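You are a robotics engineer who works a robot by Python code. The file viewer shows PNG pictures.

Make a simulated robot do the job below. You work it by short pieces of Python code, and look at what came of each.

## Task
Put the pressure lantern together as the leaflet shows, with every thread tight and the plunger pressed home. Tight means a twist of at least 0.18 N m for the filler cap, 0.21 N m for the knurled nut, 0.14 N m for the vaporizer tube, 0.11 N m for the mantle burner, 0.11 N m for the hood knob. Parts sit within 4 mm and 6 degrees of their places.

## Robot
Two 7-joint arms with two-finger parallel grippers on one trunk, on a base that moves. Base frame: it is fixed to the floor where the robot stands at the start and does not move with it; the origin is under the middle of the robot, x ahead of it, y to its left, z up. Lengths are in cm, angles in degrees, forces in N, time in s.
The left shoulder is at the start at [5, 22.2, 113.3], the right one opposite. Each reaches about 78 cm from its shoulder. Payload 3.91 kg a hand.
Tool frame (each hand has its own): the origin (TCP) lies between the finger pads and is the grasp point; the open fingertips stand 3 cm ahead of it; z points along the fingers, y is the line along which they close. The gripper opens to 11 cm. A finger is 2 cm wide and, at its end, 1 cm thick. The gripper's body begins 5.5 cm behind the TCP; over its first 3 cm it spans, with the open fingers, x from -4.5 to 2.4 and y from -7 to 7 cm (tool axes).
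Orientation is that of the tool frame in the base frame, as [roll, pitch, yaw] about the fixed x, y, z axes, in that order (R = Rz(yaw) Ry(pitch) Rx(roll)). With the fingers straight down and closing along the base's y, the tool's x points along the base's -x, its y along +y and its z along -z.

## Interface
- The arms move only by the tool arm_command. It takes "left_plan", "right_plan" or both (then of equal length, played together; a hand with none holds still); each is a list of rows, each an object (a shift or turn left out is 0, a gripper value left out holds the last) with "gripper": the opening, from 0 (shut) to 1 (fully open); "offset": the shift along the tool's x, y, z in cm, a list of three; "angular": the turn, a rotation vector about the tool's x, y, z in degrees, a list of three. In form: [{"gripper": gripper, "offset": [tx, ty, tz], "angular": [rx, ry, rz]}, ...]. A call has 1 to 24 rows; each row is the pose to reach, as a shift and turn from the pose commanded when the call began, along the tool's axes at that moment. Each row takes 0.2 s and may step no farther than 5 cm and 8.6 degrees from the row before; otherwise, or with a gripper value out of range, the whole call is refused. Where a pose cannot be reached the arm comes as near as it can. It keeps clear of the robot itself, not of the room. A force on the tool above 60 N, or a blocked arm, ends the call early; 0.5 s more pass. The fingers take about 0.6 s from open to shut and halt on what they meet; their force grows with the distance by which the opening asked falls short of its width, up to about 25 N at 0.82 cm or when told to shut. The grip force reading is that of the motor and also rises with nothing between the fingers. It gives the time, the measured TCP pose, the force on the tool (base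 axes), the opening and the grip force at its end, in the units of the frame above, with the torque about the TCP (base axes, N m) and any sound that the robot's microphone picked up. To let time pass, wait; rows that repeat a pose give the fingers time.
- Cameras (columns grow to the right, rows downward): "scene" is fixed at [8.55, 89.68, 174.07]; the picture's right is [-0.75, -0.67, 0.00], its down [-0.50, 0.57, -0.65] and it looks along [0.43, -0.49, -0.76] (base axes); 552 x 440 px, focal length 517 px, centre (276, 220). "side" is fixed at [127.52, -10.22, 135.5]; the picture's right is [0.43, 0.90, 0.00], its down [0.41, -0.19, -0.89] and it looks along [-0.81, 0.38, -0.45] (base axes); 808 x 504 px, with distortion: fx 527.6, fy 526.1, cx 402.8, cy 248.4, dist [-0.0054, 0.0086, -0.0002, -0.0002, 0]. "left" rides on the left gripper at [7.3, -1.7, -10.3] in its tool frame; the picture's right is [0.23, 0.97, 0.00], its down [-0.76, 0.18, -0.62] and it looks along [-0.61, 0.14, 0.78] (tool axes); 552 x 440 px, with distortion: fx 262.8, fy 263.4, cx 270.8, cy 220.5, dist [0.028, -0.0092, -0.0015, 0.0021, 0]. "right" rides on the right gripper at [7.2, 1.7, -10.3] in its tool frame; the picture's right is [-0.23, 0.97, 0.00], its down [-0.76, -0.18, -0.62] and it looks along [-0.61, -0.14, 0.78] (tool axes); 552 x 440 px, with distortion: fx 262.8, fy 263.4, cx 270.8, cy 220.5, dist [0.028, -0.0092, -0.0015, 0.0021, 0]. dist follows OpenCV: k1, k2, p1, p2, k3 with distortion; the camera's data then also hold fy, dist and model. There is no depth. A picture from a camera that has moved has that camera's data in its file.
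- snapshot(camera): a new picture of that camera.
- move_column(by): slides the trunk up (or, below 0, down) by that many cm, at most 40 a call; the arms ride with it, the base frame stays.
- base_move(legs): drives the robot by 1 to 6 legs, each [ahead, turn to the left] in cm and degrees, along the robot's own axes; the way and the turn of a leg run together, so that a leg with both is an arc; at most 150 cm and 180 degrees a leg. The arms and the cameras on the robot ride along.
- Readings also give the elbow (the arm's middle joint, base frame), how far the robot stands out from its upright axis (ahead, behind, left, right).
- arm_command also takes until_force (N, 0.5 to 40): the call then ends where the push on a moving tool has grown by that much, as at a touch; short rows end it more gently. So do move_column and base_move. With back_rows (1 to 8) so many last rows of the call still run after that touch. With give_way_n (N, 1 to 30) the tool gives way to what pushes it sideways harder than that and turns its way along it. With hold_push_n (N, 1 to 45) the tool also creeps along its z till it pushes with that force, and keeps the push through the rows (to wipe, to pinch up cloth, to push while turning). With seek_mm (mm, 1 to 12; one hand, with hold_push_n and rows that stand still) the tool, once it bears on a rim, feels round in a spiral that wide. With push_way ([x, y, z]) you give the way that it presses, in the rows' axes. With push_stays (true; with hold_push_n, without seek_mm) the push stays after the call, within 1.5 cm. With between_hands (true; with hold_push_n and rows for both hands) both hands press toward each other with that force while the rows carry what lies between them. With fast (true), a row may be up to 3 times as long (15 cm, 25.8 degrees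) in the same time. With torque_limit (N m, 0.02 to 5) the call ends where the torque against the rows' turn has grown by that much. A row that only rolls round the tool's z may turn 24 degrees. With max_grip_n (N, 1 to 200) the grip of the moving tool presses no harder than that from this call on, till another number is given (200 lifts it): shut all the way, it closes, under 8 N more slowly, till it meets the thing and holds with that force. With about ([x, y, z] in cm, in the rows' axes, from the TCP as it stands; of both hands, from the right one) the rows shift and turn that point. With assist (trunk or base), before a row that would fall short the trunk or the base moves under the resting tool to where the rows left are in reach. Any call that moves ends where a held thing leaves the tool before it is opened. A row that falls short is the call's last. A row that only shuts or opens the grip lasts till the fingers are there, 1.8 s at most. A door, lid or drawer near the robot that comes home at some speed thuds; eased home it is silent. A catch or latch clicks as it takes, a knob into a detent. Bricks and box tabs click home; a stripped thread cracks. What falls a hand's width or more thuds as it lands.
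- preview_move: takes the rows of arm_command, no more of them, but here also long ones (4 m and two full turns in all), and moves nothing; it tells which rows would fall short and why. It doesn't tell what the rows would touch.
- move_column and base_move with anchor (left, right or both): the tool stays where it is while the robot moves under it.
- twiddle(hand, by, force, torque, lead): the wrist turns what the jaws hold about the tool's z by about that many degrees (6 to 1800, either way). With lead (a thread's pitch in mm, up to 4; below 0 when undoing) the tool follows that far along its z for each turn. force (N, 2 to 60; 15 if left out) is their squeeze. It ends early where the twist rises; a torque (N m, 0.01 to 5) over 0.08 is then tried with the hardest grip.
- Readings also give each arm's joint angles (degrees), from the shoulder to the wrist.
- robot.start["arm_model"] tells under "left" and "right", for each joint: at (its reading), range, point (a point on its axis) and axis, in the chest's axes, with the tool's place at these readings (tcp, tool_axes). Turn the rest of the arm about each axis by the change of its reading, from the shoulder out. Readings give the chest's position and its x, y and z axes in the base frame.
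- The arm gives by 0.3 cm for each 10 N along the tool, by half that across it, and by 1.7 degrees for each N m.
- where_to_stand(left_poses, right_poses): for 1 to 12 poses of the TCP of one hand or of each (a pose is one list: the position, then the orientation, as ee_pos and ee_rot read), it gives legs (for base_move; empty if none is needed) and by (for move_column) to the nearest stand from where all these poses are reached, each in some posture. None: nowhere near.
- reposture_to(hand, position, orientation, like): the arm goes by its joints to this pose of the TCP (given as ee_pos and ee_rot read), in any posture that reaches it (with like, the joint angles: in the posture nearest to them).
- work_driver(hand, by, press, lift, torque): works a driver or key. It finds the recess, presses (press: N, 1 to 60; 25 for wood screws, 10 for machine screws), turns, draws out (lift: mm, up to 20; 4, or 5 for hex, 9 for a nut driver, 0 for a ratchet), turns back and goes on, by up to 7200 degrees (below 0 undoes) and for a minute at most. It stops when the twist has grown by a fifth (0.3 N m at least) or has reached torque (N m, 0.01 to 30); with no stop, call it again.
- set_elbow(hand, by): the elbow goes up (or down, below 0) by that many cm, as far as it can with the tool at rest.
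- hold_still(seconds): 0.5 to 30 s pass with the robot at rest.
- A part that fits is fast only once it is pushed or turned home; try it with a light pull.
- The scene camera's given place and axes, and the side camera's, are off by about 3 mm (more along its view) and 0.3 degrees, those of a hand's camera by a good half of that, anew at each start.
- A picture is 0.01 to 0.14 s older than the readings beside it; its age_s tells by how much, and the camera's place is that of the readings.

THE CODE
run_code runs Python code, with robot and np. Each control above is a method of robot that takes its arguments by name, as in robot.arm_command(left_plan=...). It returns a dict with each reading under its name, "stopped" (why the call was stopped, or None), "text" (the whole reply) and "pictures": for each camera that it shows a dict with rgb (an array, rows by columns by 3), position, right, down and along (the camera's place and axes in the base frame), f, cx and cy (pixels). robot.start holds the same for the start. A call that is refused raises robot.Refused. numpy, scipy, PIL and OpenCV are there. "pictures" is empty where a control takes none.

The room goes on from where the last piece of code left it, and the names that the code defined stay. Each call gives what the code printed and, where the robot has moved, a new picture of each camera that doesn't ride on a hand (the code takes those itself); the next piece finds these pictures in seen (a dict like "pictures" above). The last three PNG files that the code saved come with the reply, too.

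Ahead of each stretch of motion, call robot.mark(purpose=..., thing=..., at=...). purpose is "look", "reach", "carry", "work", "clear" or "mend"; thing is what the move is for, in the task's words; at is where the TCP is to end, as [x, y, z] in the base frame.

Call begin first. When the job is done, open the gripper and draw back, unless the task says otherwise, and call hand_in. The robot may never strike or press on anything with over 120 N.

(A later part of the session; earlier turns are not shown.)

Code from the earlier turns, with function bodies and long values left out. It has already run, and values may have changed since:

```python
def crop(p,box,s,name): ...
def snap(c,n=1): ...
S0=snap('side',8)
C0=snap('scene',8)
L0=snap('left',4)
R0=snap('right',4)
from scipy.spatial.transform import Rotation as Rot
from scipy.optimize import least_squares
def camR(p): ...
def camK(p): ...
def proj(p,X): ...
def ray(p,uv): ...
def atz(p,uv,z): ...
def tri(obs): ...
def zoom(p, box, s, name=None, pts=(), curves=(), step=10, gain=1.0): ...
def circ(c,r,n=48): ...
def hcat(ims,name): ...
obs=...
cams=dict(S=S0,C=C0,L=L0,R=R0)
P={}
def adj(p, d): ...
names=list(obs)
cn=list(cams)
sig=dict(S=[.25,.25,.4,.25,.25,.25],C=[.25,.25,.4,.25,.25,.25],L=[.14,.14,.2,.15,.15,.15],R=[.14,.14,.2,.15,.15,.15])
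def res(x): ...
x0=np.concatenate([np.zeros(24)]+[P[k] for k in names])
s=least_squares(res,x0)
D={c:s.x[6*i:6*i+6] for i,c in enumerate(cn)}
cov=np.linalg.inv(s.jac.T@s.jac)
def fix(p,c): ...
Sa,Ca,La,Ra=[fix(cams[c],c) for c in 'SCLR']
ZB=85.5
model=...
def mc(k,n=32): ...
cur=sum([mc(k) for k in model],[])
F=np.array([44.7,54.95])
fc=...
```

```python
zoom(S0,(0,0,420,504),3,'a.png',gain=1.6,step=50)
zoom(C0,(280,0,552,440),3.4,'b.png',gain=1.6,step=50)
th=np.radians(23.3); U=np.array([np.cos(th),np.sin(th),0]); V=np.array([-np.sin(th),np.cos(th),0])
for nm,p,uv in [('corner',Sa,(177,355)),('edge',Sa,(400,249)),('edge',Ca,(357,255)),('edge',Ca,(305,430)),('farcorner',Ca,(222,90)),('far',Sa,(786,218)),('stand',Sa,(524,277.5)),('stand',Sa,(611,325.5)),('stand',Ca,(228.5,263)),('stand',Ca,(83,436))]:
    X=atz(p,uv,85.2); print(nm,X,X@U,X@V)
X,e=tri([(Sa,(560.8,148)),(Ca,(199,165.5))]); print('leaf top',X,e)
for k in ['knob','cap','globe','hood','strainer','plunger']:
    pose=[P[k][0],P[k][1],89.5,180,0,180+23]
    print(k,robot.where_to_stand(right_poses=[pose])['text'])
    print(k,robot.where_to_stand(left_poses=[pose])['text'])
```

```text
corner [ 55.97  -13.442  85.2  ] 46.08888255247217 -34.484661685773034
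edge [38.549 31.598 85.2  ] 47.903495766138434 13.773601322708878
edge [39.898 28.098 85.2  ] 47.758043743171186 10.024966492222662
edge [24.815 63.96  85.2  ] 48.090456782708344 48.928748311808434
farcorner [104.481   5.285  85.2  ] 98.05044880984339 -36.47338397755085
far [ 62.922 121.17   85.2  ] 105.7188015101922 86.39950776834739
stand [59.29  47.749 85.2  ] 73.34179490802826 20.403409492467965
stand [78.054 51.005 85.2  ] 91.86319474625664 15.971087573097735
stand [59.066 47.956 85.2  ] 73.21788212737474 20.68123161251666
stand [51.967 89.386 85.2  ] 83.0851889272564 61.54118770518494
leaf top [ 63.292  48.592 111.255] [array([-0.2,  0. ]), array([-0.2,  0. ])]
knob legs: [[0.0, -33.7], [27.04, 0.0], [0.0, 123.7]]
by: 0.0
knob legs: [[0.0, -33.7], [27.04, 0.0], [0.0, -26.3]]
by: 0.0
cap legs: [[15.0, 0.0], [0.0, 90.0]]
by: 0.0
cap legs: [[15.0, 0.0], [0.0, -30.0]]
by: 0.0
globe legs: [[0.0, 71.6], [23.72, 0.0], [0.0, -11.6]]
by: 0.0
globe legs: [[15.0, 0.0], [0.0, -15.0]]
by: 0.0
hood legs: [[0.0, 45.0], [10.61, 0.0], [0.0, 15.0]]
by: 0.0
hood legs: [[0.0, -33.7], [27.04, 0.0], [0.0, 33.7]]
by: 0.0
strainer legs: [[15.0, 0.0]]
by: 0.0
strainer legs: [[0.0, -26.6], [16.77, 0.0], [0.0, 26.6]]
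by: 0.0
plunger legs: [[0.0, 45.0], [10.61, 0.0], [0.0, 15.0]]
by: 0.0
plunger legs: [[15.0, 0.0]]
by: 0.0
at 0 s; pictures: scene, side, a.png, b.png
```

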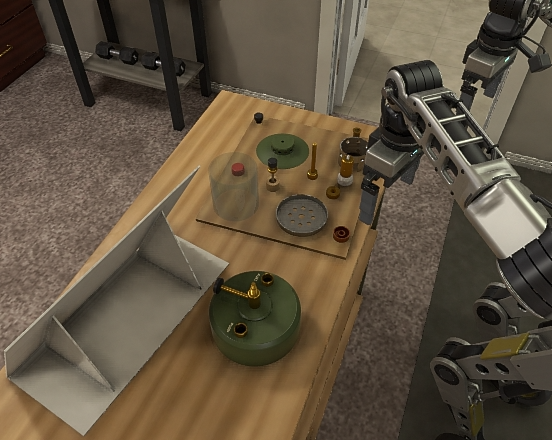

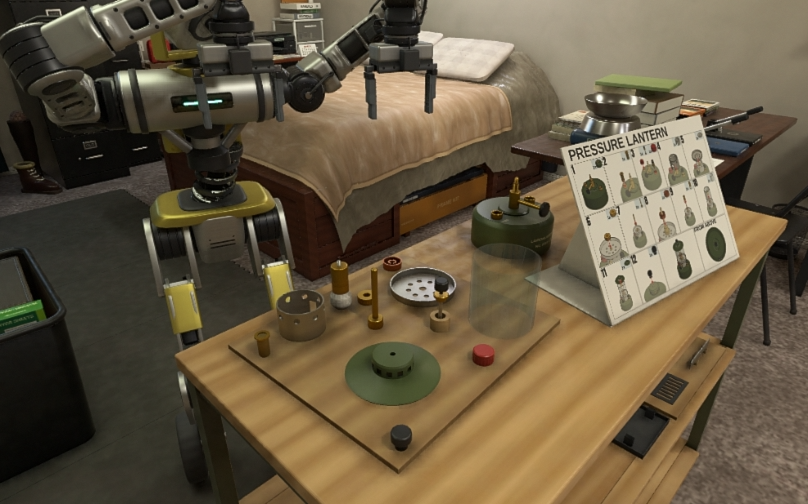

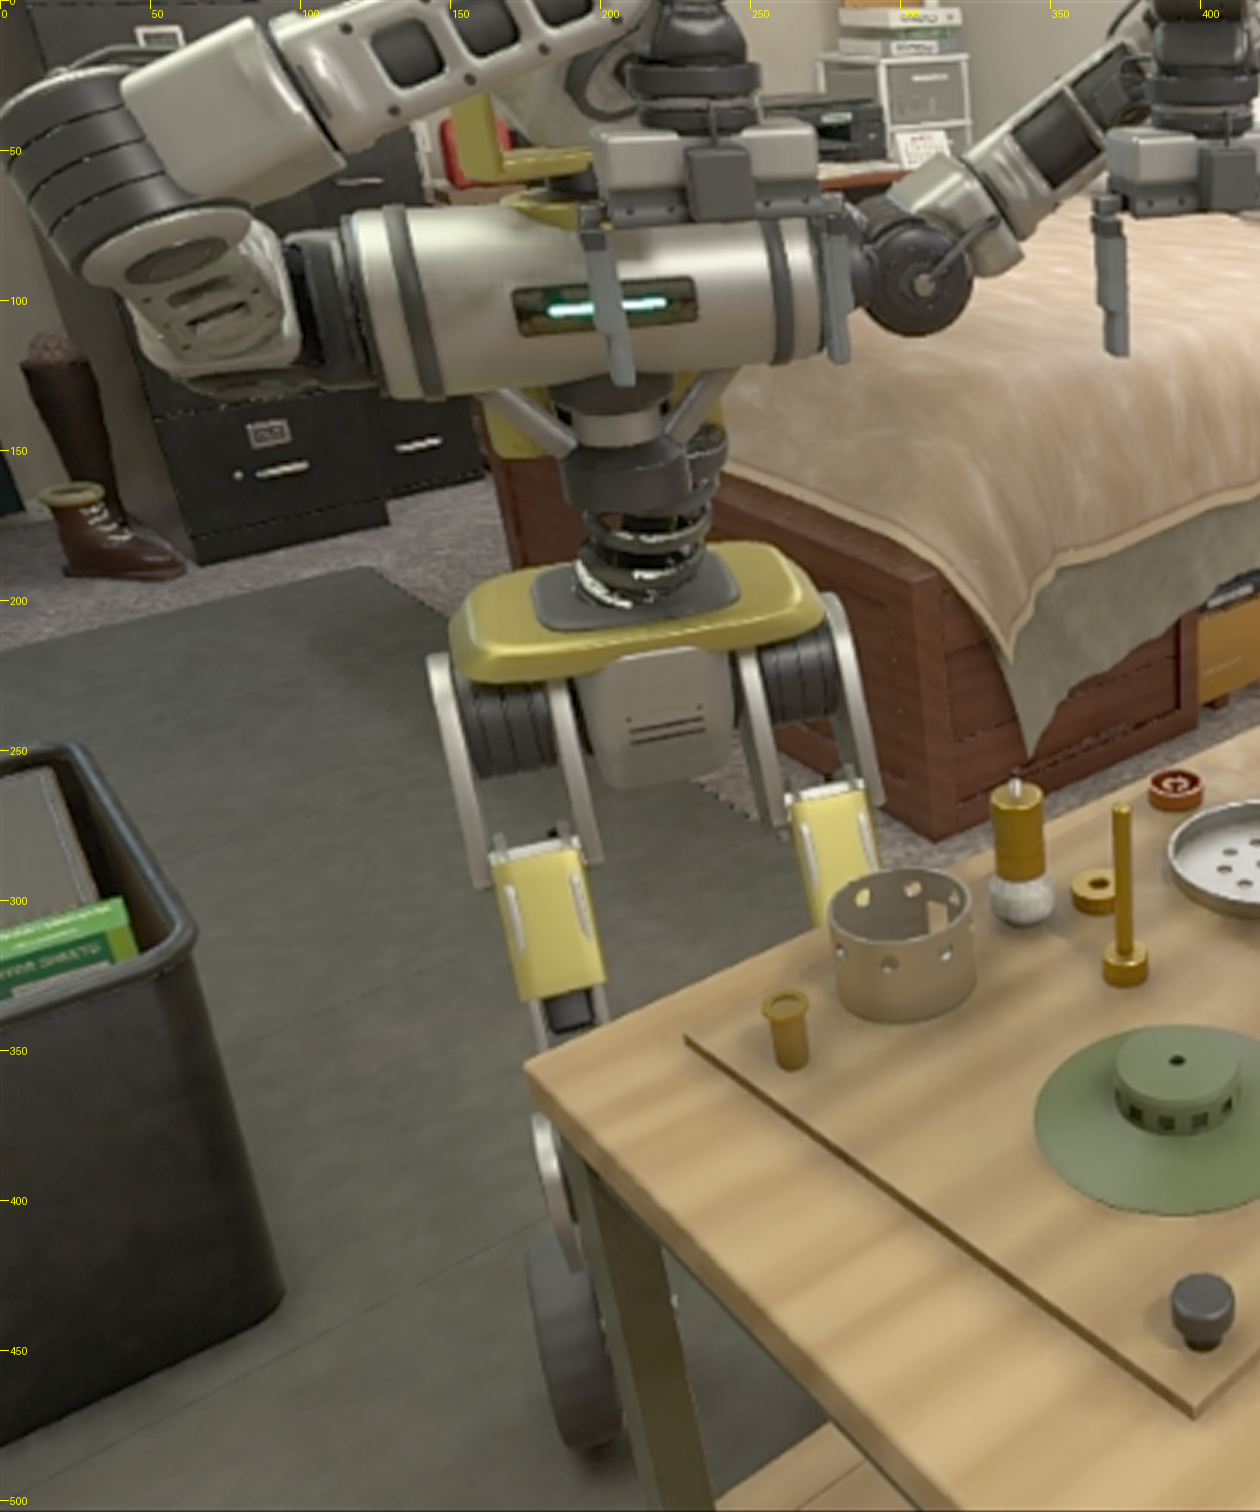

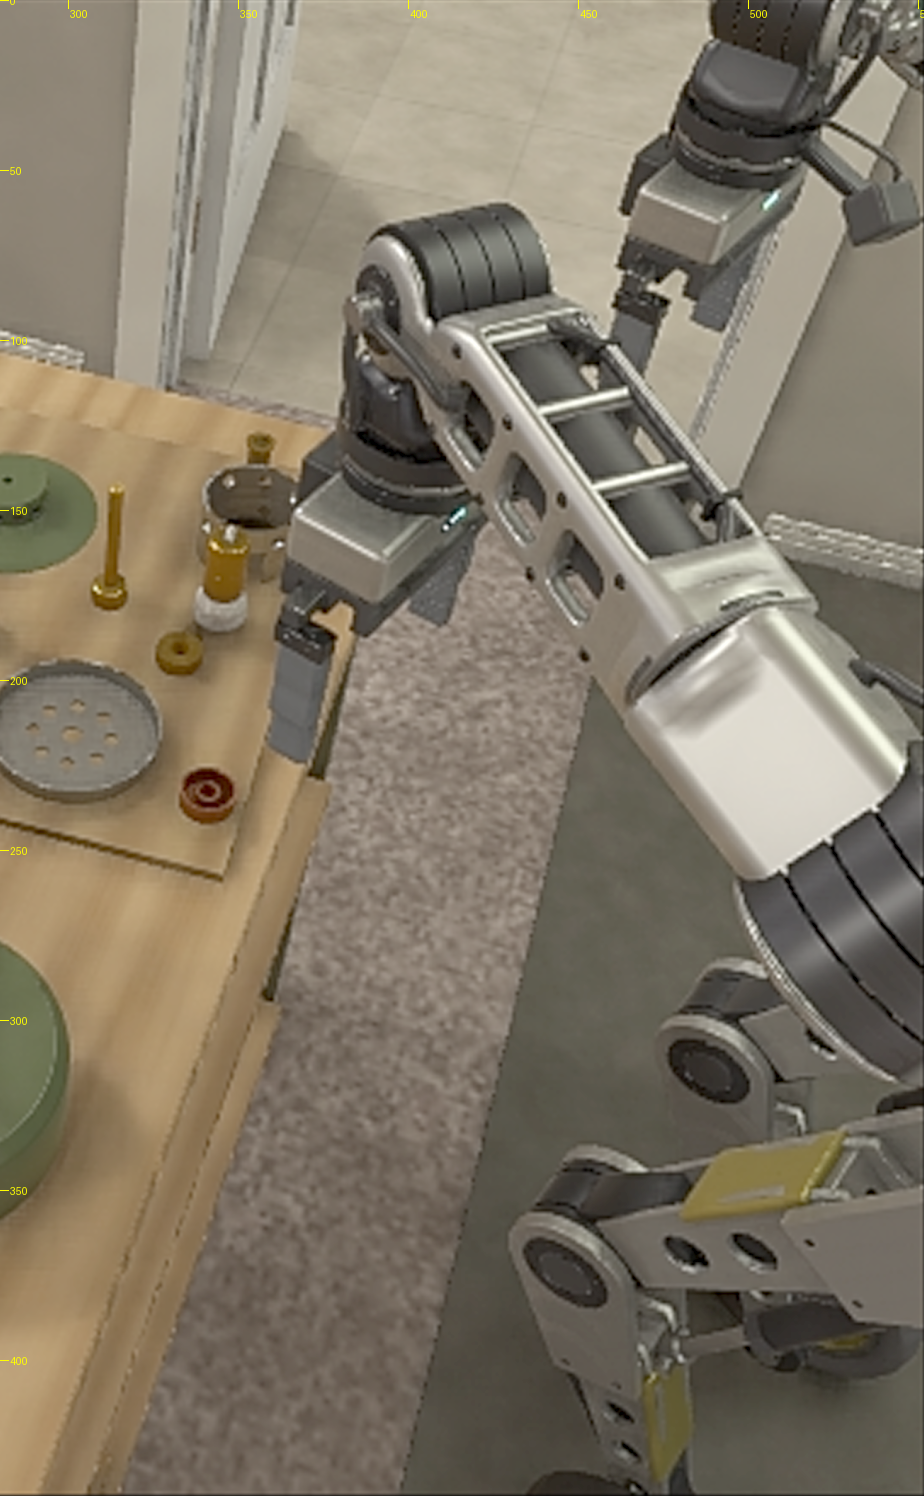

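```python
def aty(p,uv,y):
    v=ray(p,uv); return p['position']+v*(y-p['position'][1])/v[1]
for y in (18,20,22,24):
    print(y,aty(Ca,(446,373.5),y),aty(Ca,(430,366),y))
for y in (-8,-10,-12,-14):
    print(y,aty(Ca,(488,314),y),aty(Ca,(473.5,306),y))
for y in (-18,-20,-22,-24):
    print(y,aty(Sa,(181,372),y),aty(Sa,(146,219),y),aty(Sa,(195,484),y))
AM=robot.start['arm_model']
def fk(hand,q):
    m=AM[hand]; R=np.eye(3); t=np.zeros(3); pts=[]
    for i in range(7):
        a=np.array(m['axis'][i]); a=a/np.linalg.norm(a); p=np.array(m['point'][i])
        pts.append(R@p+t)
        Ri=Rot.from_rotvec(a*np.radians(q[i]-m['at'][i])).as_matrix()
        t=t+R@(p-Ri@p); R=R@Ri
    return R@np.array(m['tcp'])+t, R@np.array(m['tool_axes']).T, pts
print(fk('right',AM['right']['at']))
# shelves of the table seen by the hand cameras
for nm,a,b in [('shelf1',(Ra,(241,137.5)),(La,(94.5,91.5))),('shelf2',(Ra,(248,102.5)),(La,(146,65.5)))]:
    X,e=tri([a,b]); print(nm,X,e,X@U,X@V)
```

```text
18 [13.634 18.    47.701] [17.902 18.    46.028]
20 [13.488 20.    51.228] [17.638 20.    49.602]
22 [13.343 22.    54.756] [17.373 22.    53.176]
24 [13.197 24.    58.284] [17.108 24.    56.75 ]
-8 [13.805 -8.    44.214] [18.222 -8.    43.76 ]
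-10 [ 13.916 -10.     41.553] [ 18.423 -10.     41.09 ]
-12 [ 14.026 -12.     38.892] [ 18.624 -12.     38.42 ]
-14 [ 14.137 -14.     36.231] [ 18.825 -14.     35.75 ]
-18 [-39.354 -18.     10.685] [-52.068 -18.     65.209] [ 22.21  -18.     21.575]
-20 [-81.333 -20.    -20.7  ] [-97.247 -20.     47.553] [ -4.268 -20.     -7.068]
-22 [-123.311  -22.     -52.084] [-142.427  -22.      29.897] [-30.745 -22.    -35.71 ]
-24 [-165.289  -24.     -83.468] [-187.606  -24.      12.242] [-57.223 -24.    -64.352]
(array([33.86,  4.29,  3.06]), array([[-1., -0., -0.],
       [-0.,  1.,  0.],
       [ 0.,  0., -1.]]), [array([  5.  , -15.78,   0.  ]), array([  5.  , -22.22,   0.  ]), array([ 13.25, -22.92,   3.34]), array([ 32.4 , -22.65,  11.77]), array([ 34.13, -14.18,  15.56]), array([33.86,  4.29, 22.06]), array([33.86,  4.29, 16.56])])
shelf1 [54.439 -9.96  47.22 ] [array([-0.1, -0.2]), array([0. , 0.2])] 46.059798447644845 -30.68123246794449
shelf2 [ 54.226 -10.429   8.151] [array([-0.2, -0.7]), array([-0. ,  0.8])] 45.67824522171953 -31.027292730019045
at 0 s; pictures: none, as the robot has not moved
```

```python
print('bed',atz(Sa,(311,279),0),'bin',atz(Sa,(93,432),0),atz(Sa,(0,482),0),'tailwheel',atz(Ca,(535,395),5))
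def Rdown(h):
    # fingers down, hand camera looking toward heading h
    return Rot.from_euler('xyz',[180,0,180+h],degrees=True).as_matrix()
def eul(R): return Rot.from_matrix(R).as_euler('xyz',degrees=True)
def ik(hand,pos,R,q0,w=0.002):
    lo,hi=np.array(AM[hand]['range']).T
    q0=np.clip(q0,lo+1,hi-1)
    def r(q):
        t,Rq,_=fk(hand,q)
        return np.concatenate([t-pos,20*Rot.from_matrix(Rq@R.T).as_rotvec(),w*(q-q0)])
    s=least_squares(r,q0,bounds=(lo,hi))
    return s.x,np.linalg.norm(s.fun[:6])
def stand_eval(x,y,h,zc=113.3):
    Rb=Rot.from_euler('z',h,degrees=True).as_matrix(); o=np.array([x,y,zc])
    sh=o+Rb@np.array([5,-22.22,0]); out={}
    T={k:np.array([*P[k][:2],89.]) for k in ['strainer','plunger','cap','collar','tray','nut','vap','cup','burner','globe','hood','knob']}
    T['pump']=np.array([*P['pump'][:2],108]);T['top']=np.array([*F,122]);T['low']=np.array([*F,99])
    for k,t in T.items():
        w=t+[0,0,19]-sh; out[k]=(round(np.linalg.norm(w),1),round(np.degrees(np.arctan2(w[1],w[0]))))
    return sh,out
n=np.array([np.cos(np.radians(22)),np.sin(np.radians(22))]); e0=np.array([39.9,28.1])@n
for x,y,h in [(10,15,68),(12,11,62),(12,11,70),(13,9,60),(11,13,75)]:
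    print((x,y,h),'to edge',round(e0-np.array([x,y])@n,1),*stand_eval(x,y,h))
print(robot.where_to_stand(right_poses=[[86.3,9.3,89,180,0,180],[44.7,55,120,180,0,230],[62,-1.6,91,180,0,180],[42.8,60.5,104,180,0,230]])['text'])
zoom(Ca,(440,0,552,130),8,'a.png',gain=1.5,pts=[Ra['position'],np.array(robot.start['right_ee_pos'])+[0,0,5.5]])
zoom(Sa,(180,0,460,140),5,'b.png',gain=1.5,pts=[np.array(robot.start[h+'_ee_pos'])+d for h in('left','right') for d in ([0,5.5,-3],[0,-5.5,-3],[1,5.5,-3],[1,-5.5,-3],[0,5.5,0],[0,-5.5,0],[2.4,7,5.5],[2.4,-7,5.5],[4.5,0,5.5])])
```

```text
bed [-101.303   47.349    0.   ] bin [-33.927 -48.042   0.   ] [-23.709 -72.333   0.   ] tailwheel [-10.691 -19.251   5.   ]
(10, 15, 68) to edge 32.6 [ 32.475  11.312 113.3  ] {'strainer': (np.float64(32.7), -24), 'plunger': (np.float64(37.5), 22), 'cap': (np.float64(47.3), 19), 'collar': (np.float64(26.6), -13), 'tray': (np.float64(29.1), 36), 'nut': (np.float64(23.7), 16), 'vap': (np.float64(30.5), 9), 'cup': (np.float64(20.8), 49), 'burner': (np.float64(23.0), 4), 'globe': (np.float64(44.5), 33), 'hood': (np.float64(41.6), 4), 'knob': (np.float64(54.1), -2), 'pump': (np.float64(52.1), 78), 'top': (np.float64(53.1), 74), 'low': (np.float64(45.6), 74)}
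(12, 11, 62) to edge 32.3 [ 33.966   4.983 113.3  ] {'strainer': (np.float64(29.3), -13), 'plunger': (np.float64(39.0), 32), 'cap': (np.float64(48.5), 27), 'collar': (np.float64(24.5), 1), 'tray': (np.float64(32.1), 47), 'nut': (np.float64(24.8), 31), 'vap': (np.float64(30.8), 22), 'cup': (np.float64(25.0), 62), 'burner': (np.float64(22.9), 21), 'globe': (np.float64(47.0), 40), 'hood': (np.float64(41.0), 13), 'knob': (np.float64(52.8), 5), 'pump': (np.float64(57.8), 81), 'top': (np.float64(58.1), 78), 'low': (np.float64(51.3), 78)}
(12, 11, 70) to edge 32.3 [ 34.59    8.099 113.3  ] {'strainer': (np.float64(29.6), -20), 'plunger': (np.float64(37.0), 28), 'cap': (np.float64(46.6), 24), 'collar': (np.float64(24.0), -7), 'tray': (np.float64(29.5), 43), 'nut': (np.float64(22.8), 25), 'vap': (np.float64(29.2), 16), 'cup': (np.float64(22.1), 59), 'burner': (np.float64(21.5), 13), 'globe': (np.float64(44.6), 38), 'hood': (np.float64(39.9), 9), 'knob': (np.float64(52.0), 1), 'pump': (np.float64(54.8), 81), 'top': (np.float64(55.4), 78), 'low': (np.float64(48.2), 78)}
(13, 9, 60) to edge 32.1 [ 34.743   2.22  113.3  ] {'strainer': (np.float64(28.0), -8), 'plunger': (np.float64(39.9), 36), 'cap': (np.float64(49.1), 30), 'collar': (np.float64(23.9), 8), 'tray': (np.float64(33.6), 51), 'nut': (np.float64(25.7), 38), 'vap': (np.float64(31.2), 27), 'cup': (np.float64(27.1), 66), 'burner': (np.float64(23.4), 28), 'globe': (np.float64(48.3), 43), 'hood': (np.float64(41.0), 17), 'knob': (np.float64(52.3), 8), 'pump': (np.float64(60.4), 82), 'top': (np.float64(60.4), 79), 'low': (np.float64(53.9), 79)}
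(11, 13, 75) to edge 32.5 [ 33.757  12.079 113.3  ] {'strainer': (np.float64(31.8), -26), 'plunger': (np.float64(36.1), 22), 'cap': (np.float64(45.9), 19), 'collar': (np.float64(25.6), -16), 'tray': (np.float64(27.6), 36), 'nut': (np.float64(22.3), 15), 'vap': (np.float64(29.1), 8), 'cup': (np.float64(19.4), 51), 'burner': (np.float64(21.7), 2), 'globe': (np.float64(43.0), 33), 'hood': (np.float64(40.3), 3), 'knob': (np.float64(52.9), -3), 'pump': (np.float64(51.1), 79), 'top': (np.float64(52.2), 76), 'low': (np.float64(44.5), 76)}
legs: None
by: None
at 0 s; pictures: scene, side, a.png, b.png
```

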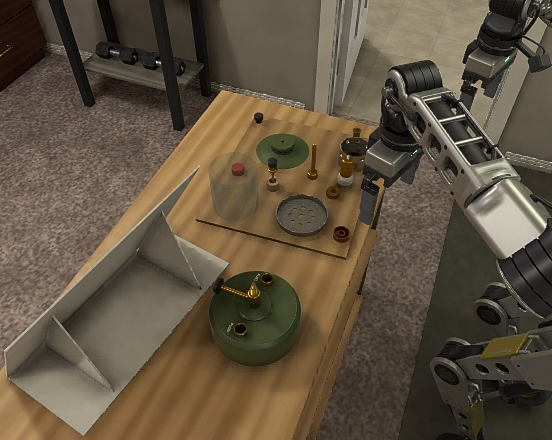

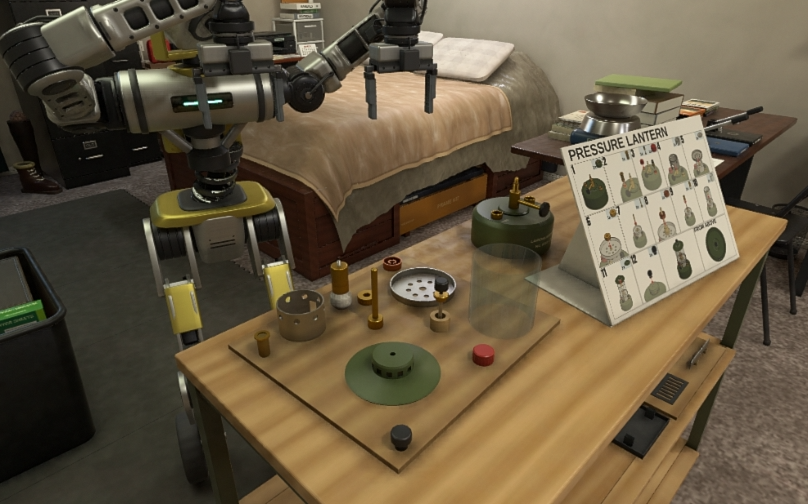

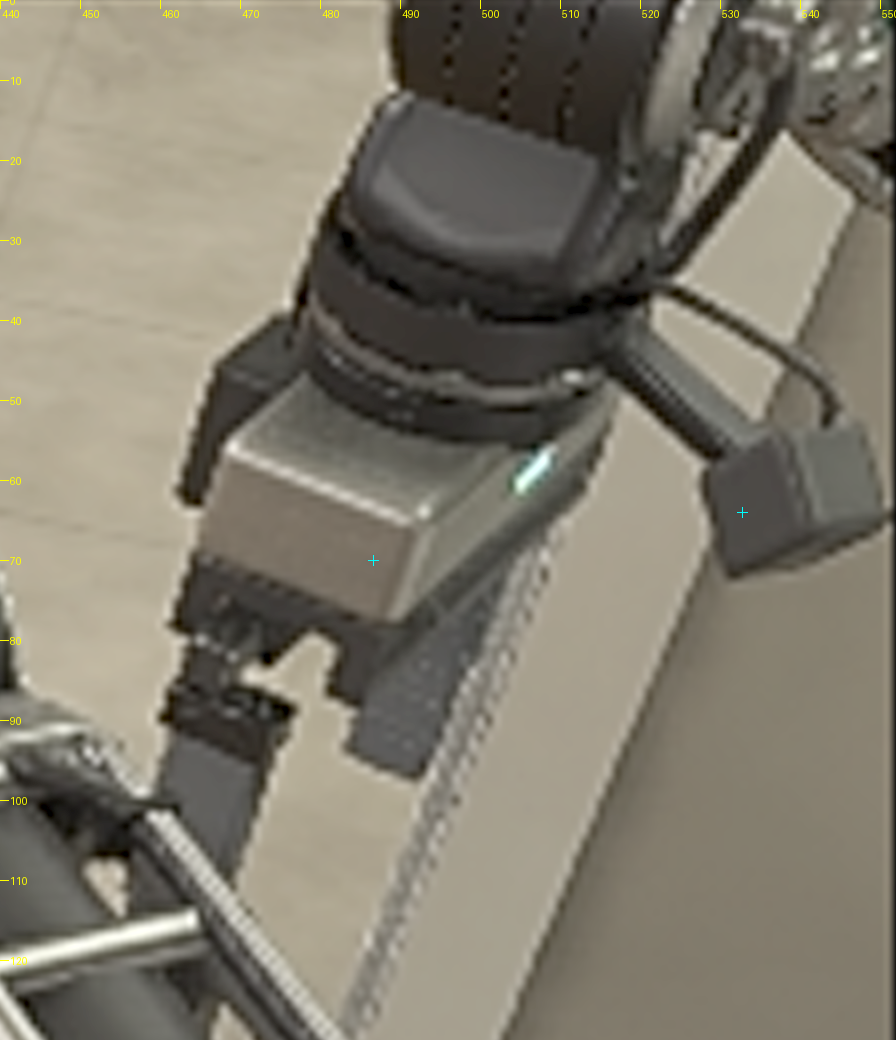

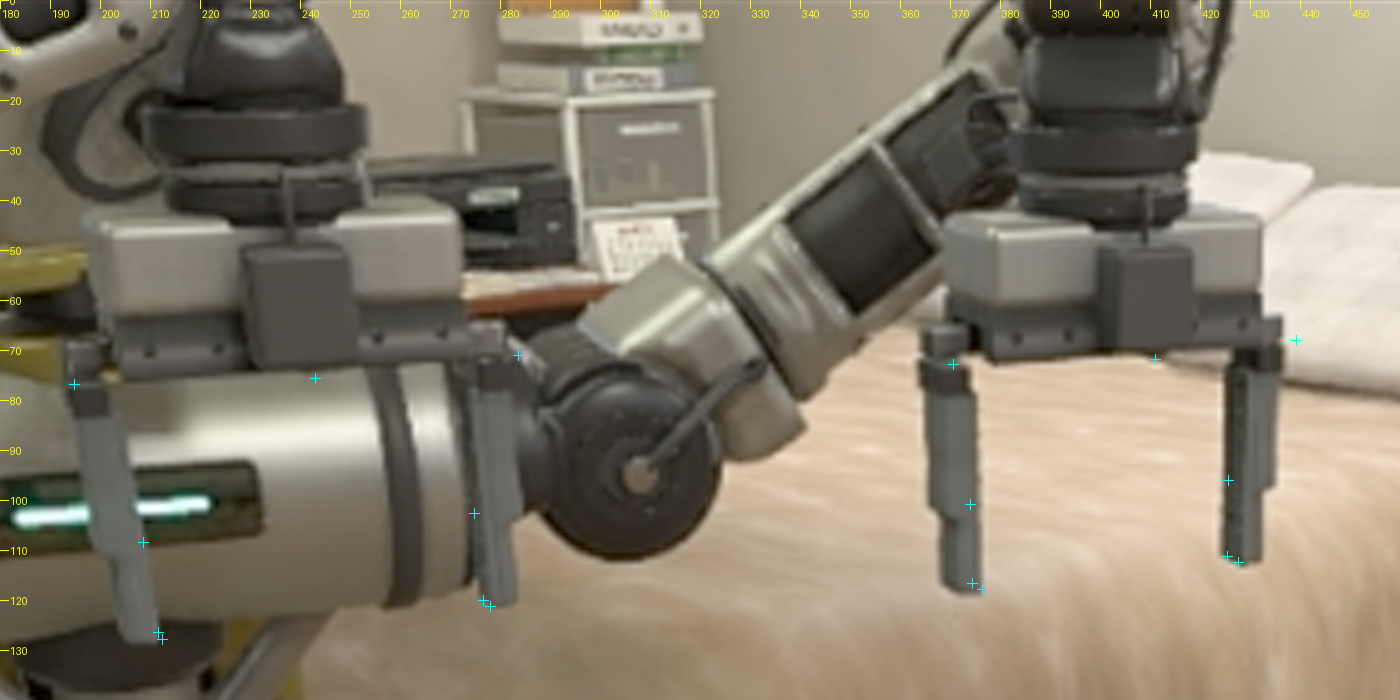

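```python
def pose_of(r,hand='right'):
    return np.array(r[hand+'_ee_pos'],float), Rot.from_euler('xyz',r[hand+'_ee_rot'],degrees=True).as_matrix()
def row(p0,R0,p,R,g=None):
    d={'offset':[float(v) for v in R0.T@(np.asarray(p)-p0)],'angular':[float(v) for v in np.degrees(Rot.from_matrix(R0.T@R).as_rotvec())]}
    if g is not None: d['gripper']=float(g)
    return d
p0,R0_=pose_of(robot.start)
sh=np.array([5,-22.2,0])
for az,dist,z,h in [(-70,48,89,-90),(-70,52,89,-90),(-70,55,89,-90),(-70,57,89,-90),(5,46,122,-20),(5,50,122,-20),(10,51,106,-20),(-20,20,89,-60),(-55,23,89,-180)]:
    t=sh+[dist*np.cos(np.radians(az)),dist*np.sin(np.radians(az)),z]
    mid=(p0+t)/2+[8,0,0]
    r=robot.preview_move(right_plan=[row(p0,R0_,mid,Rdown(h/2)),row(p0,R0_,t,Rdown(h+0.01))])
    print(az,dist,z,r['text'],'\n')
```

```text
-70 48 89 every row is in reach 

-70 52 89 every row is in reach 

-70 55 89 every row is in reach 

-70 57 89 every row is in reach 

5 46 122 every row is in reach 

5 50 122 every row is in reach 

10 51 106 every row is in reach 

-20 20 89 right hand would fall short: row 2 (row 2: joint 4 at its end (1 is at the shoulder); short by 4.3 cm and 5.0 degrees; the last pose is in reach with the trunk moved by 5.0 cm; with assist the robot looks for a place from which the rows are in reach) 

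-55 23 89 every row is in reach
at 0 s; pictures: scene, side
```

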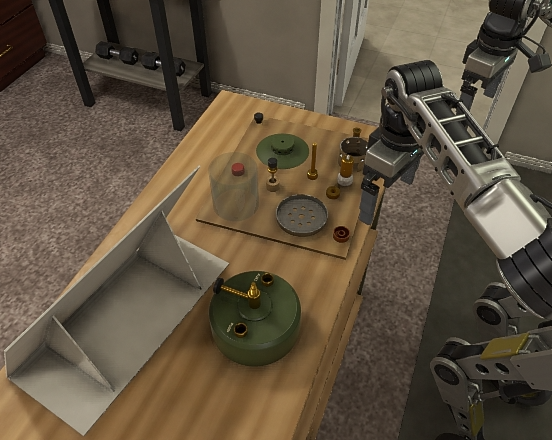

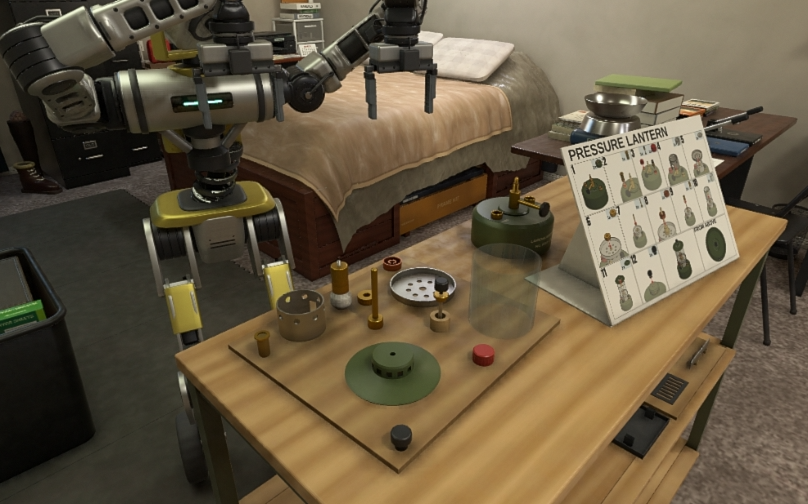

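```python
for j4 in (2,10,20,40,60,90,120,130,140,144):
    q=list(AM['right']['at']); q[3]=j4
    t,R,pts=fk('right',q); print(j4,round(np.linalg.norm(pts[5]-pts[1]),1),end='; ')
print()
best=[]
for x in np.arange(4,20,1.):
  for y in np.arange(0,26,1.):
    d=e0-np.array([x,y])@n
    if d<31.8: continue
    for h in range(40,92,2):
        sh,o=stand_eval(x,y,h)
        far=max(o['knob'][0],o['pump'][0],o['top'][0]); 
        near=min(np.hypot(*(P[k][:2]-sh[:2])) for k in ['cup','nut','burner','collar'])
        best.append((min(58-far,near-21.5),x,y,h,round(d,1),far,round(near,1),o['knob'][0],o['top'][0],sh[:2]))
best.sort(key=lambda a:-a[0])
for b in best[:5]: print(b)
for b in [b for b in best if b[3]<=62][:8]: print(b)
```

```text
2 58.6; 10 58.7; 20 58.4; 40 56.4; 60 52.7; 90 44.2; 120 32.7; 130 28.4; 140 23.8; 144 21.9; 
(np.float64(2.0), np.float64(8.0), np.float64(5.0), 86, np.float64(38.2), np.float64(56.0), np.float64(23.5), np.float64(56.0), np.float64(56.0), array([30.515,  8.438]))
(np.float64(2.0), np.float64(8.0), np.float64(8.0), 78, np.float64(37.1), np.float64(56.0), np.float64(23.5), np.float64(55.8), np.float64(56.0), array([30.774,  8.271]))
(np.float64(2.0), np.float64(9.0), np.float64(16.0), 58, np.float64(33.2), np.float64(56.0), np.float64(23.5), np.float64(56.0), np.float64(55.9), array([30.493,  8.465]))
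(np.float64(1.8999999999999986), np.float64(8.0), np.float64(12.0), 68, np.float64(35.6), np.float64(56.1), np.float64(23.7), np.float64(56.1), np.float64(56.1), array([30.475,  8.312]))
(np.float64(1.8999999999999986), np.float64(9.0), np.float64(15.0), 60, np.float64(33.6), np.float64(56.1), np.float64(23.6), np.float64(55.8), np.float64(56.1), array([30.743,  8.22 ]))
(np.float64(2.0), np.float64(9.0), np.float64(16.0), 58, np.float64(33.2), np.float64(56.0), np.float64(23.5), np.float64(56.0), np.float64(55.9), array([30.493,  8.465]))
(np.float64(1.8999999999999986), np.float64(9.0), np.float64(15.0), 60, np.float64(33.6), np.float64(56.1), np.float64(23.6), np.float64(55.8), np.float64(56.1), array([30.743,  8.22 ]))
(np.float64(1.7999999999999972), np.float64(9.0), np.float64(14.0), 62, np.float64(33.9), np.float64(56.2), np.float64(23.6), np.float64(55.6), np.float64(56.2), array([30.966,  7.983]))
(np.float64(1.7999999999999972), np.float64(10.0), np.float64(17.0), 54, np.float64(31.9), np.float64(56.2), np.float64(23.6), np.float64(55.6), np.float64(56.2), array([30.915,  7.984]))
(np.float64(1.7000000000000028), np.float64(9.0), np.float64(17.0), 56, np.float64(32.8), np.float64(56.3), np.float64(23.5), np.float64(56.3), np.float64(55.8), array([30.217,  8.72 ]))
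(np.float64(1.6000000000000014), np.float64(10.0), np.float64(16.0), 56, np.float64(32.3), np.float64(56.4), np.float64(23.7), np.float64(55.3), np.float64(56.4), array([31.217,  7.72 ]))
(np.float64(1.5062110446396417), np.float64(10.0), np.float64(14.0), 62, np.float64(33.0), np.float64(56.0), np.float64(23.0), np.float64(54.6), np.float64(56.0), array([31.966,  7.983]))
(np.float64(1.5), np.float64(10.0), np.float64(15.0), 58, np.float64(32.6), np.float64(56.5), np.float64(23.7), np.float64(55.1), np.float64(56.5), array([31.493,  7.465]))
at 0 s; pictures: none, as the robot has not moved
```

```python
robot.mark(purpose='reach',thing='fuel strainer (stand for the lantern parts)',at=[21,48.6,122.3])
r=robot.move_column(by=6); print(r['text'])
r=robot.base_move(legs=[[0,62],[18.9,0]]); print(r['text']); last=r
```

```text
time: 1.3
left_ee_pos: [33.63, 34.07, 121.0]
left_ee_rot: [-180.0, -0.1, -180.0]
left_wrist_force: [0.0, 0.3, -0.1]
left_ft_torque: [0.0, -0.01, -0.02]
left_gripper_width: 10.99
left_grip_force: 0.0
left_joint angles: [-4.4, 122.5, 25.4, 109.1, 127.2, -95.8, 29.8]
left_elbow: [8.26, 46.92, 135.72]
right_ee_pos: [33.79, 4.27, 122.3]
right_ee_rot: [179.9, 0.0, 179.9]
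right_wrist_force: [-0.2, 0.2, 0.4]
right_ft_torque: [0.04, -0.01, -0.01]
right_gripper_width: 11.0
right_grip_force: 0.1
right_joint angles: [111.9, 4.5, -71.7, 87.9, -67.6, 109.4, -89.1]
right_elbow: [32.52, -22.64, 130.82]
trunk travel left (down, up): [-43.5, 4.7]
robot x, y, heading: [0.14, -0.12, -0.1]
stands out: [39.6, 29.3, 54.2, 29.3]
chest position: [0.08, 0.01, 119.24]
chest axes: [[1.0, 0.0, -0.0002], [0.0, 1.0, -0.0001], [0.0002, 0.0001, 1.0]]
time: 5.9
left_ee_pos: [-5.18, 62.47, 120.96]
left_ee_rot: [180.0, 0.1, -118.1]
left_wrist_force: [0.2, 0.8, 0.6]
left_ft_torque: [-0.02, -0.04, -0.03]
left_gripper_width: 10.99
left_grip_force: 0.2
left_joint angles: [-4.3, 122.5, 25.4, 109.2, 127.3, -95.8, 29.8]
left_elbow: [-28.7, 46.15, 135.92]
right_ee_pos: [21.2, 48.6, 122.33]
right_ee_rot: [180.0, 0.1, -118.1]
right_wrist_force: [1.0, 0.2, 0.0]
right_ft_torque: [-0.02, -0.02, -0.03]
right_gripper_width: 11.0
right_grip_force: 0.0
right_joint angles: [111.9, 4.4, -71.6, 87.8, -67.6, 109.5, -89.2]
right_elbow: [44.5, 34.76, 130.87]
trunk travel left (down, up): [-43.5, 4.7]
robot x, y, heading: [8.65, 16.79, 61.7]
stands out: [39.6, 29.3, 54.2, 29.3]
chest position: [8.82, 16.85, 119.37]
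chest axes: [[0.4732, 0.881, -0.0005], [-0.881, 0.4732, 0.0], [0.0002, 0.0004, 1.0]]
at 6 s; pictures: scene, side
```

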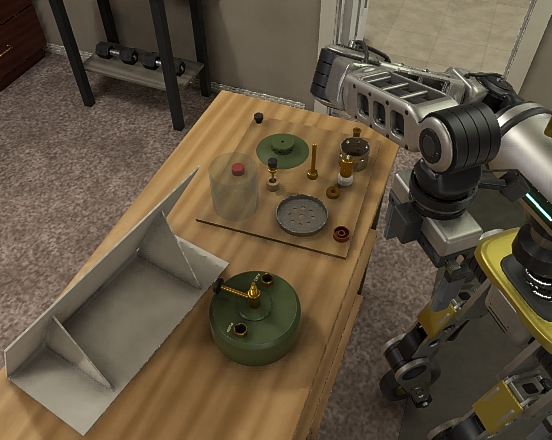

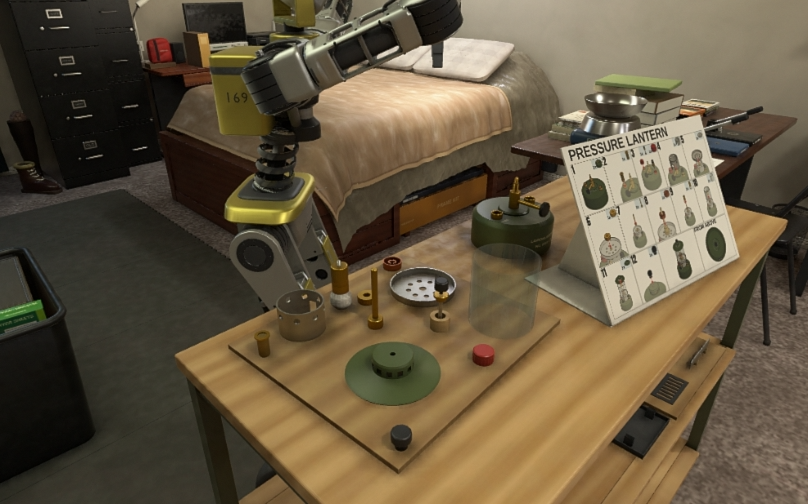

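```python
import time
ZB=85.72
def heading(R): return np.degrees(np.arctan2(-R[1,0],-R[0,0]))
OB={ # name:(x,y,r,top)
 'strainer':(*P['strainer'][:2],1.1,89.25),'collar':(*P['collar'][:2],3.6,90.65),'burner':(*P['burner'][:2],1.8,93.8),'burnerstud':(*P['burner'][:2],0.3,94.9),
 'nut':(*P['nut'][:2],1.6,86.9),'vap':(*P['vap'][:2],0.5,96.1),'vapb':(*P['vap'][:2],1.2,87.3),'cup':(*P['cup'][:2],1.8,86.95),'tray':(*P['tray'][:2],5.7,87.2),
 'hood':(*P['hood'][:2],6.8,87.0),'hoodtop':(*P['hood'][:2],2.9,88.9),'plunger':(*P['plunger'][:2],1.15,94.3),'holder':(*P['plunger'][:2],1.6,88.1),'cap':(*P['cap'][:2],1.5,87.4),
 'knob':(*P['knob'][:2],1.2,87.9),'globe':(*P['globe'][:2],5.25,97.2),'fount':(*F,8.4,92.4),'post':(*F,1.05,99.7),'valve':(*P['valve'][:2],1.5,96.1),
 'fuel':(*P['fuel'][:2],1.15,93.4),'pump':(*P['pump'][:2],1.15,93.4)}
LEAF=np.array([[63.3,48.6,111.3],[78.05,51.0,85.2],[56.2,90,111.3]])
lp=np.array([LEAF[0]+a*(LEAF[1]-LEAF[0])+b*(LEAF[2]-LEAF[0]) for a in np.linspace(0,1,16) for b in np.linspace(0,1,22)])
def boxpts(x,y,z,s=0.7):
    g=[np.linspace(a,b,max(2,int((b-a)/s)+2)) for a,b in (x,y,z)]
    X=np.array(np.meshgrid(*g)).reshape(3,-1).T
    m=np.zeros(len(X),bool)
    for i,(a,b) in enumerate((x,y,z)): m|=(X[:,i]==a)|(X[:,i]==b)
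    return X[m]
def grip_pts(w):
    h=w/2
    return np.vstack([boxpts((-1,1),(h,h+1),(0,3)),boxpts((-1,1),(-h-1,-h),(0,3)),boxpts((-1.1,1.1),(h,h+1.5),(-5.5,0.2)),boxpts((-1.1,1.1),(-h-1.5,-h),(-5.5,0.2)),
      boxpts((-2.4,2.4),(-max(6,h+1.5),max(6,h+1.5)),(-10.5,-5.5),1),boxpts((-4.5,-2.4),(-1.7,1.7),(-10,-5.5),1),boxpts((6.2,10.2),(-0.3,4),(-13,-9.0),1),boxpts((-3.6,3.6),(-3.6,3.6),(-22,-10.5),2)])
def clearance(p,R,w,skip=(),held=None):
    G=grip_pts(w)
    if held is not None: G=np.vstack([G,held])
    X=G@R.T+p; out={}
    for k,(x,y,r,t) in OB.items():
        if k in skip: continue
        dr=np.hypot(X[:,0]-x,X[:,1]-y)-r; dz=X[:,2]-t
        d=np.where((dr>0)&(dz>0),np.hypot(dr,dz),np.maximum(dr,dz)); out[k]=d.min()
    from scipy.spatial import cKDTree
    out['leaflet']=cKDTree(lp).query(X)[0].min()
    k=min(out,key=out.get); return round(float(out[k]),2),k
def densify(W,rad):
    # W: list of [x,y,z,heading]; rounded corners
    W=[np.array(w,float) for w in W]; pts=[W[0]]
    for i in range(1,len(W)-1):
        a,b,c=W[i-1],W[i],W[i+1]; rr=rad[i-1] if hasattr(rad,'__len__') else rad
        la=max(np.linalg.norm((b-a)[:3]),1e-6); lc=max(np.linalg.norm((c-b)[:3]),1e-6)
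        s=b+(a-b)*min(rr/la,0.5 if i>1 else 0.9); e=b+(c-b)*min(rr/lc,0.5 if i<len(W)-2 else 0.9)
        for t in np.linspace(0,1,15): pts.append((1-t)**2*s+2*t*(1-t)*b+t*t*e)
    pts.append(W[-1]); return np.array(pts)
def plan(W,rad=6,vmax=4.6,amax=8.2,nmin=2,ease=True):
    Q=densify(W,rad); d=np.diff(Q,axis=0)
    c=np.maximum(np.linalg.norm(d[:,:3],axis=1)/vmax,np.abs(d[:,3])/amax); s=np.r_[0,np.cumsum(c)]; L=s[-1]
    for N in range(nmin,80):
        v=np.ones(N)
        if ease and N>=3:
            v[0]=.5; v[-1]=.35
            if N>=6: v[1]=.85; v[-2]=.7
        if v.sum()>=L: break
    ss=np.cumsum(v)/v.sum()*L
    return np.stack([np.interp(ss,s,Q[:,i]) for i in range(4)],1)
CMD={}
def cur():
    p,R=pose_of(last); return p,R
def here():
    p,R=CMD['p'],CMD['R']; return np.array([*p,CMD['h']])
def resync(r=None):
    p,R=pose_of(r or last); h=heading(R)
    h0=CMD.get('h',h); h=h+360*np.round((h0-h)/360)
    CMD.update(p=p,R=R,h=h)
resync()
def rows_for(Q,g=None):
    out=[]
    for i,q in enumerate(Q):
        gi=None if g is None else (g[i] if hasattr(g,'__len__') else g)
        out.append(row(CMD['p'],CMD['R'],q[:3],Rdown(q[3]),None if gi is None else gi/11.))
    return out
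def check(Q,w,skip=(),held=None):
    cs=[clearance(q[:3],Rdown(q[3]),w,skip,held) for q in Q]; i=int(np.argmin([c[0] for c in cs]))
    pv=robot.preview_move(right_plan=rows_for(Q if len(Q)<=24 else Q[np.linspace(0,len(Q)-1,24).astype(int)]))['text']
    print('rows',len(Q),'min clearance',cs[i],'at',Q[i],'|',pv); return cs[i][0],pv
def brief(r):
    print('t',r['time'],'pos',r['right_ee_pos'],'rot',r['right_ee_rot'],'F',r['right_wrist_force'],'T',r['right_ft_torque'],'w',r['right_gripper_width'],'gf',r['right_grip_force'],'\n   q',r['right_joint angles'],'elbow',r['right_elbow'],'chest',r['chest position'],'stopped',r['stopped'])
    known=('time','left_','right_','trunk travel','robot x','stands out','chest')
    for l in r['text'].split('\n'):
        if not l.startswith(known): print('   >',l)
def run(Q,g=None,quiet=False,**kw):
    global last
    Q=np.atleast_2d(Q)
    for i in range(0,len(Q),24):
        q=Q[i:i+24]; gg=g[i:i+24] if hasattr(g,'__len__') else g
        r=robot.arm_command(right_plan=rows_for(q,gg),**kw); last=r
        if r['stopped'] or 'hold_push_n' in kw or 'give_way_n' in kw: resync(r); break
        CMD.update(p=q[-1,:3].copy(),R=Rdown(q[-1,3]),h=q[-1,3])
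    if not quiet: brief(r)
    return r
VIEWS={}
VIEWS['s0']=R0
VIEWS['s1']=snap('right',2)
H0=-36.
Q=plan([here(),[50,34,112,15],[61,8,104,-28],[62,-1.64,100,H0],[62,-1.64,95.5,H0]],rad=[14,8,3])
print(Q); check(Q,4)
zoom(VIEWS['s1'],(0,0,552,440),2.5,'a.png',step=50)
```

```text
[[ 23.066  47.654 121.661  58.862]
 [ 26.238  46.046 120.523  53.697]
 [ 29.969  44.155 119.185  47.62 ]
 [ 33.701  42.263 117.846  41.543]
 [ 37.432  40.371 116.508  35.467]
 [ 41.088  38.345 115.162  29.301]
 [ 44.504  35.945 113.804  22.917]
 [ 47.607  33.152 112.449  16.365]
 [ 50.363  30.007 111.114   9.731]
 [ 52.734  26.549 109.815   3.097]
 [ 54.695  22.823 108.57   -3.451]
 [ 56.37   18.945 107.368  -9.899]
 [ 58.016  15.053 106.17  -16.335]
 [ 59.543  11.13  104.918 -22.481]
 [ 60.764   7.145 103.536 -27.871]
 [ 61.507   3.113 101.972 -32.056]
 [ 61.901  -0.681  99.888 -35.204]
 [ 62.     -1.639  97.037 -35.999]
 [ 62.     -1.64   95.5   -36.   ]]
rows 19 min clearance (3.38, 'strainer') at [ 62.    -1.64  95.5  -36.  ] | every row is in reach
at 6 s; pictures: scene, side, a.png
```

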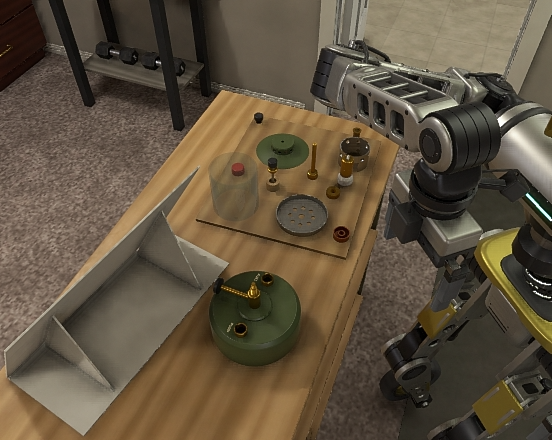

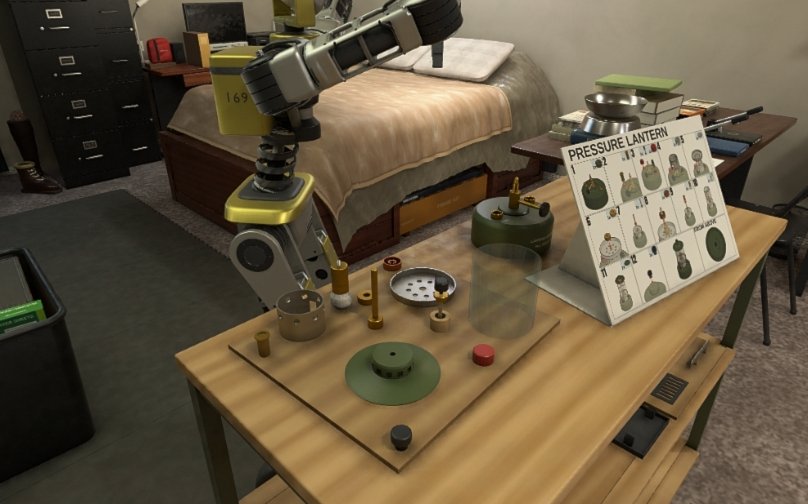

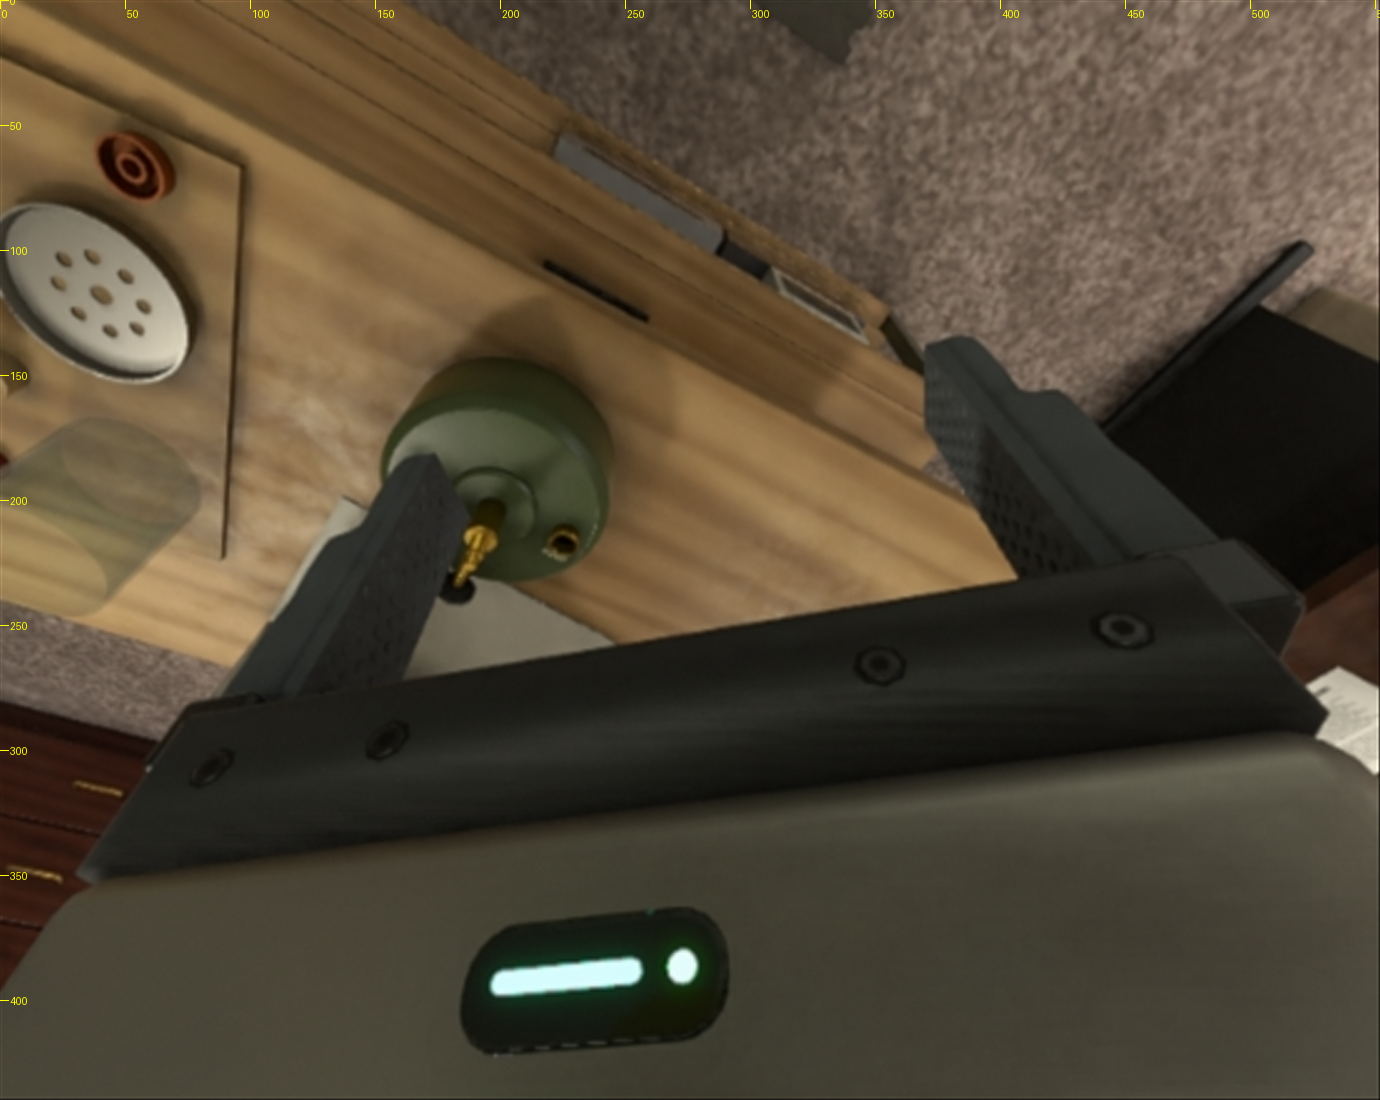

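```python
robot.mark(purpose='reach',thing='fuel strainer',at=[62,-1.64,91.7])
r=run(Q,g=np.linspace(10.5,4.2,len(Q)))
def view(name,n=3):
    p=snap('right',n); p['tcp']=np.array(last['right_ee_pos']); p['rot']=np.array(last['right_ee_rot']); p['w']=last['right_gripper_width']; VIEWS[name]=p; return p
v=view('h_strainer')
print(v['position'],v['right'],v['down'],v['along'])
cur_=sum([mc(k) for k in ['strainer','collar','burner','nut']],[])
zoom(fix(v,'R'),(0,0,552,300),3,'a.png',step=50,gain=1.3,curves=cur_)
```

```text
t 10.1 pos [61.7, -1.76, 95.5] rot [-179.9, -0.1, 143.9] F [0.2, 0.1, 0.6] T [-0.01, 0.03, 0.03] w 4.19 gf 0.0 
   q [93.7, 141.4, -99.4, 118.0, -95.8, 85.3, -105.0] elbow [38.12, -18.05, 117.25] chest [8.92, 16.75, 119.0] stopped None
   > right joints allow a turn about the tool's z of: [280.0, -60.0]
[ 56.77   3.81 105.87] [ 0.758  0.652 -0.003] [ 0.512 -0.592  0.622] [ 0.404 -0.473 -0.783]
at 10 s; pictures: scene, side, a.png
```

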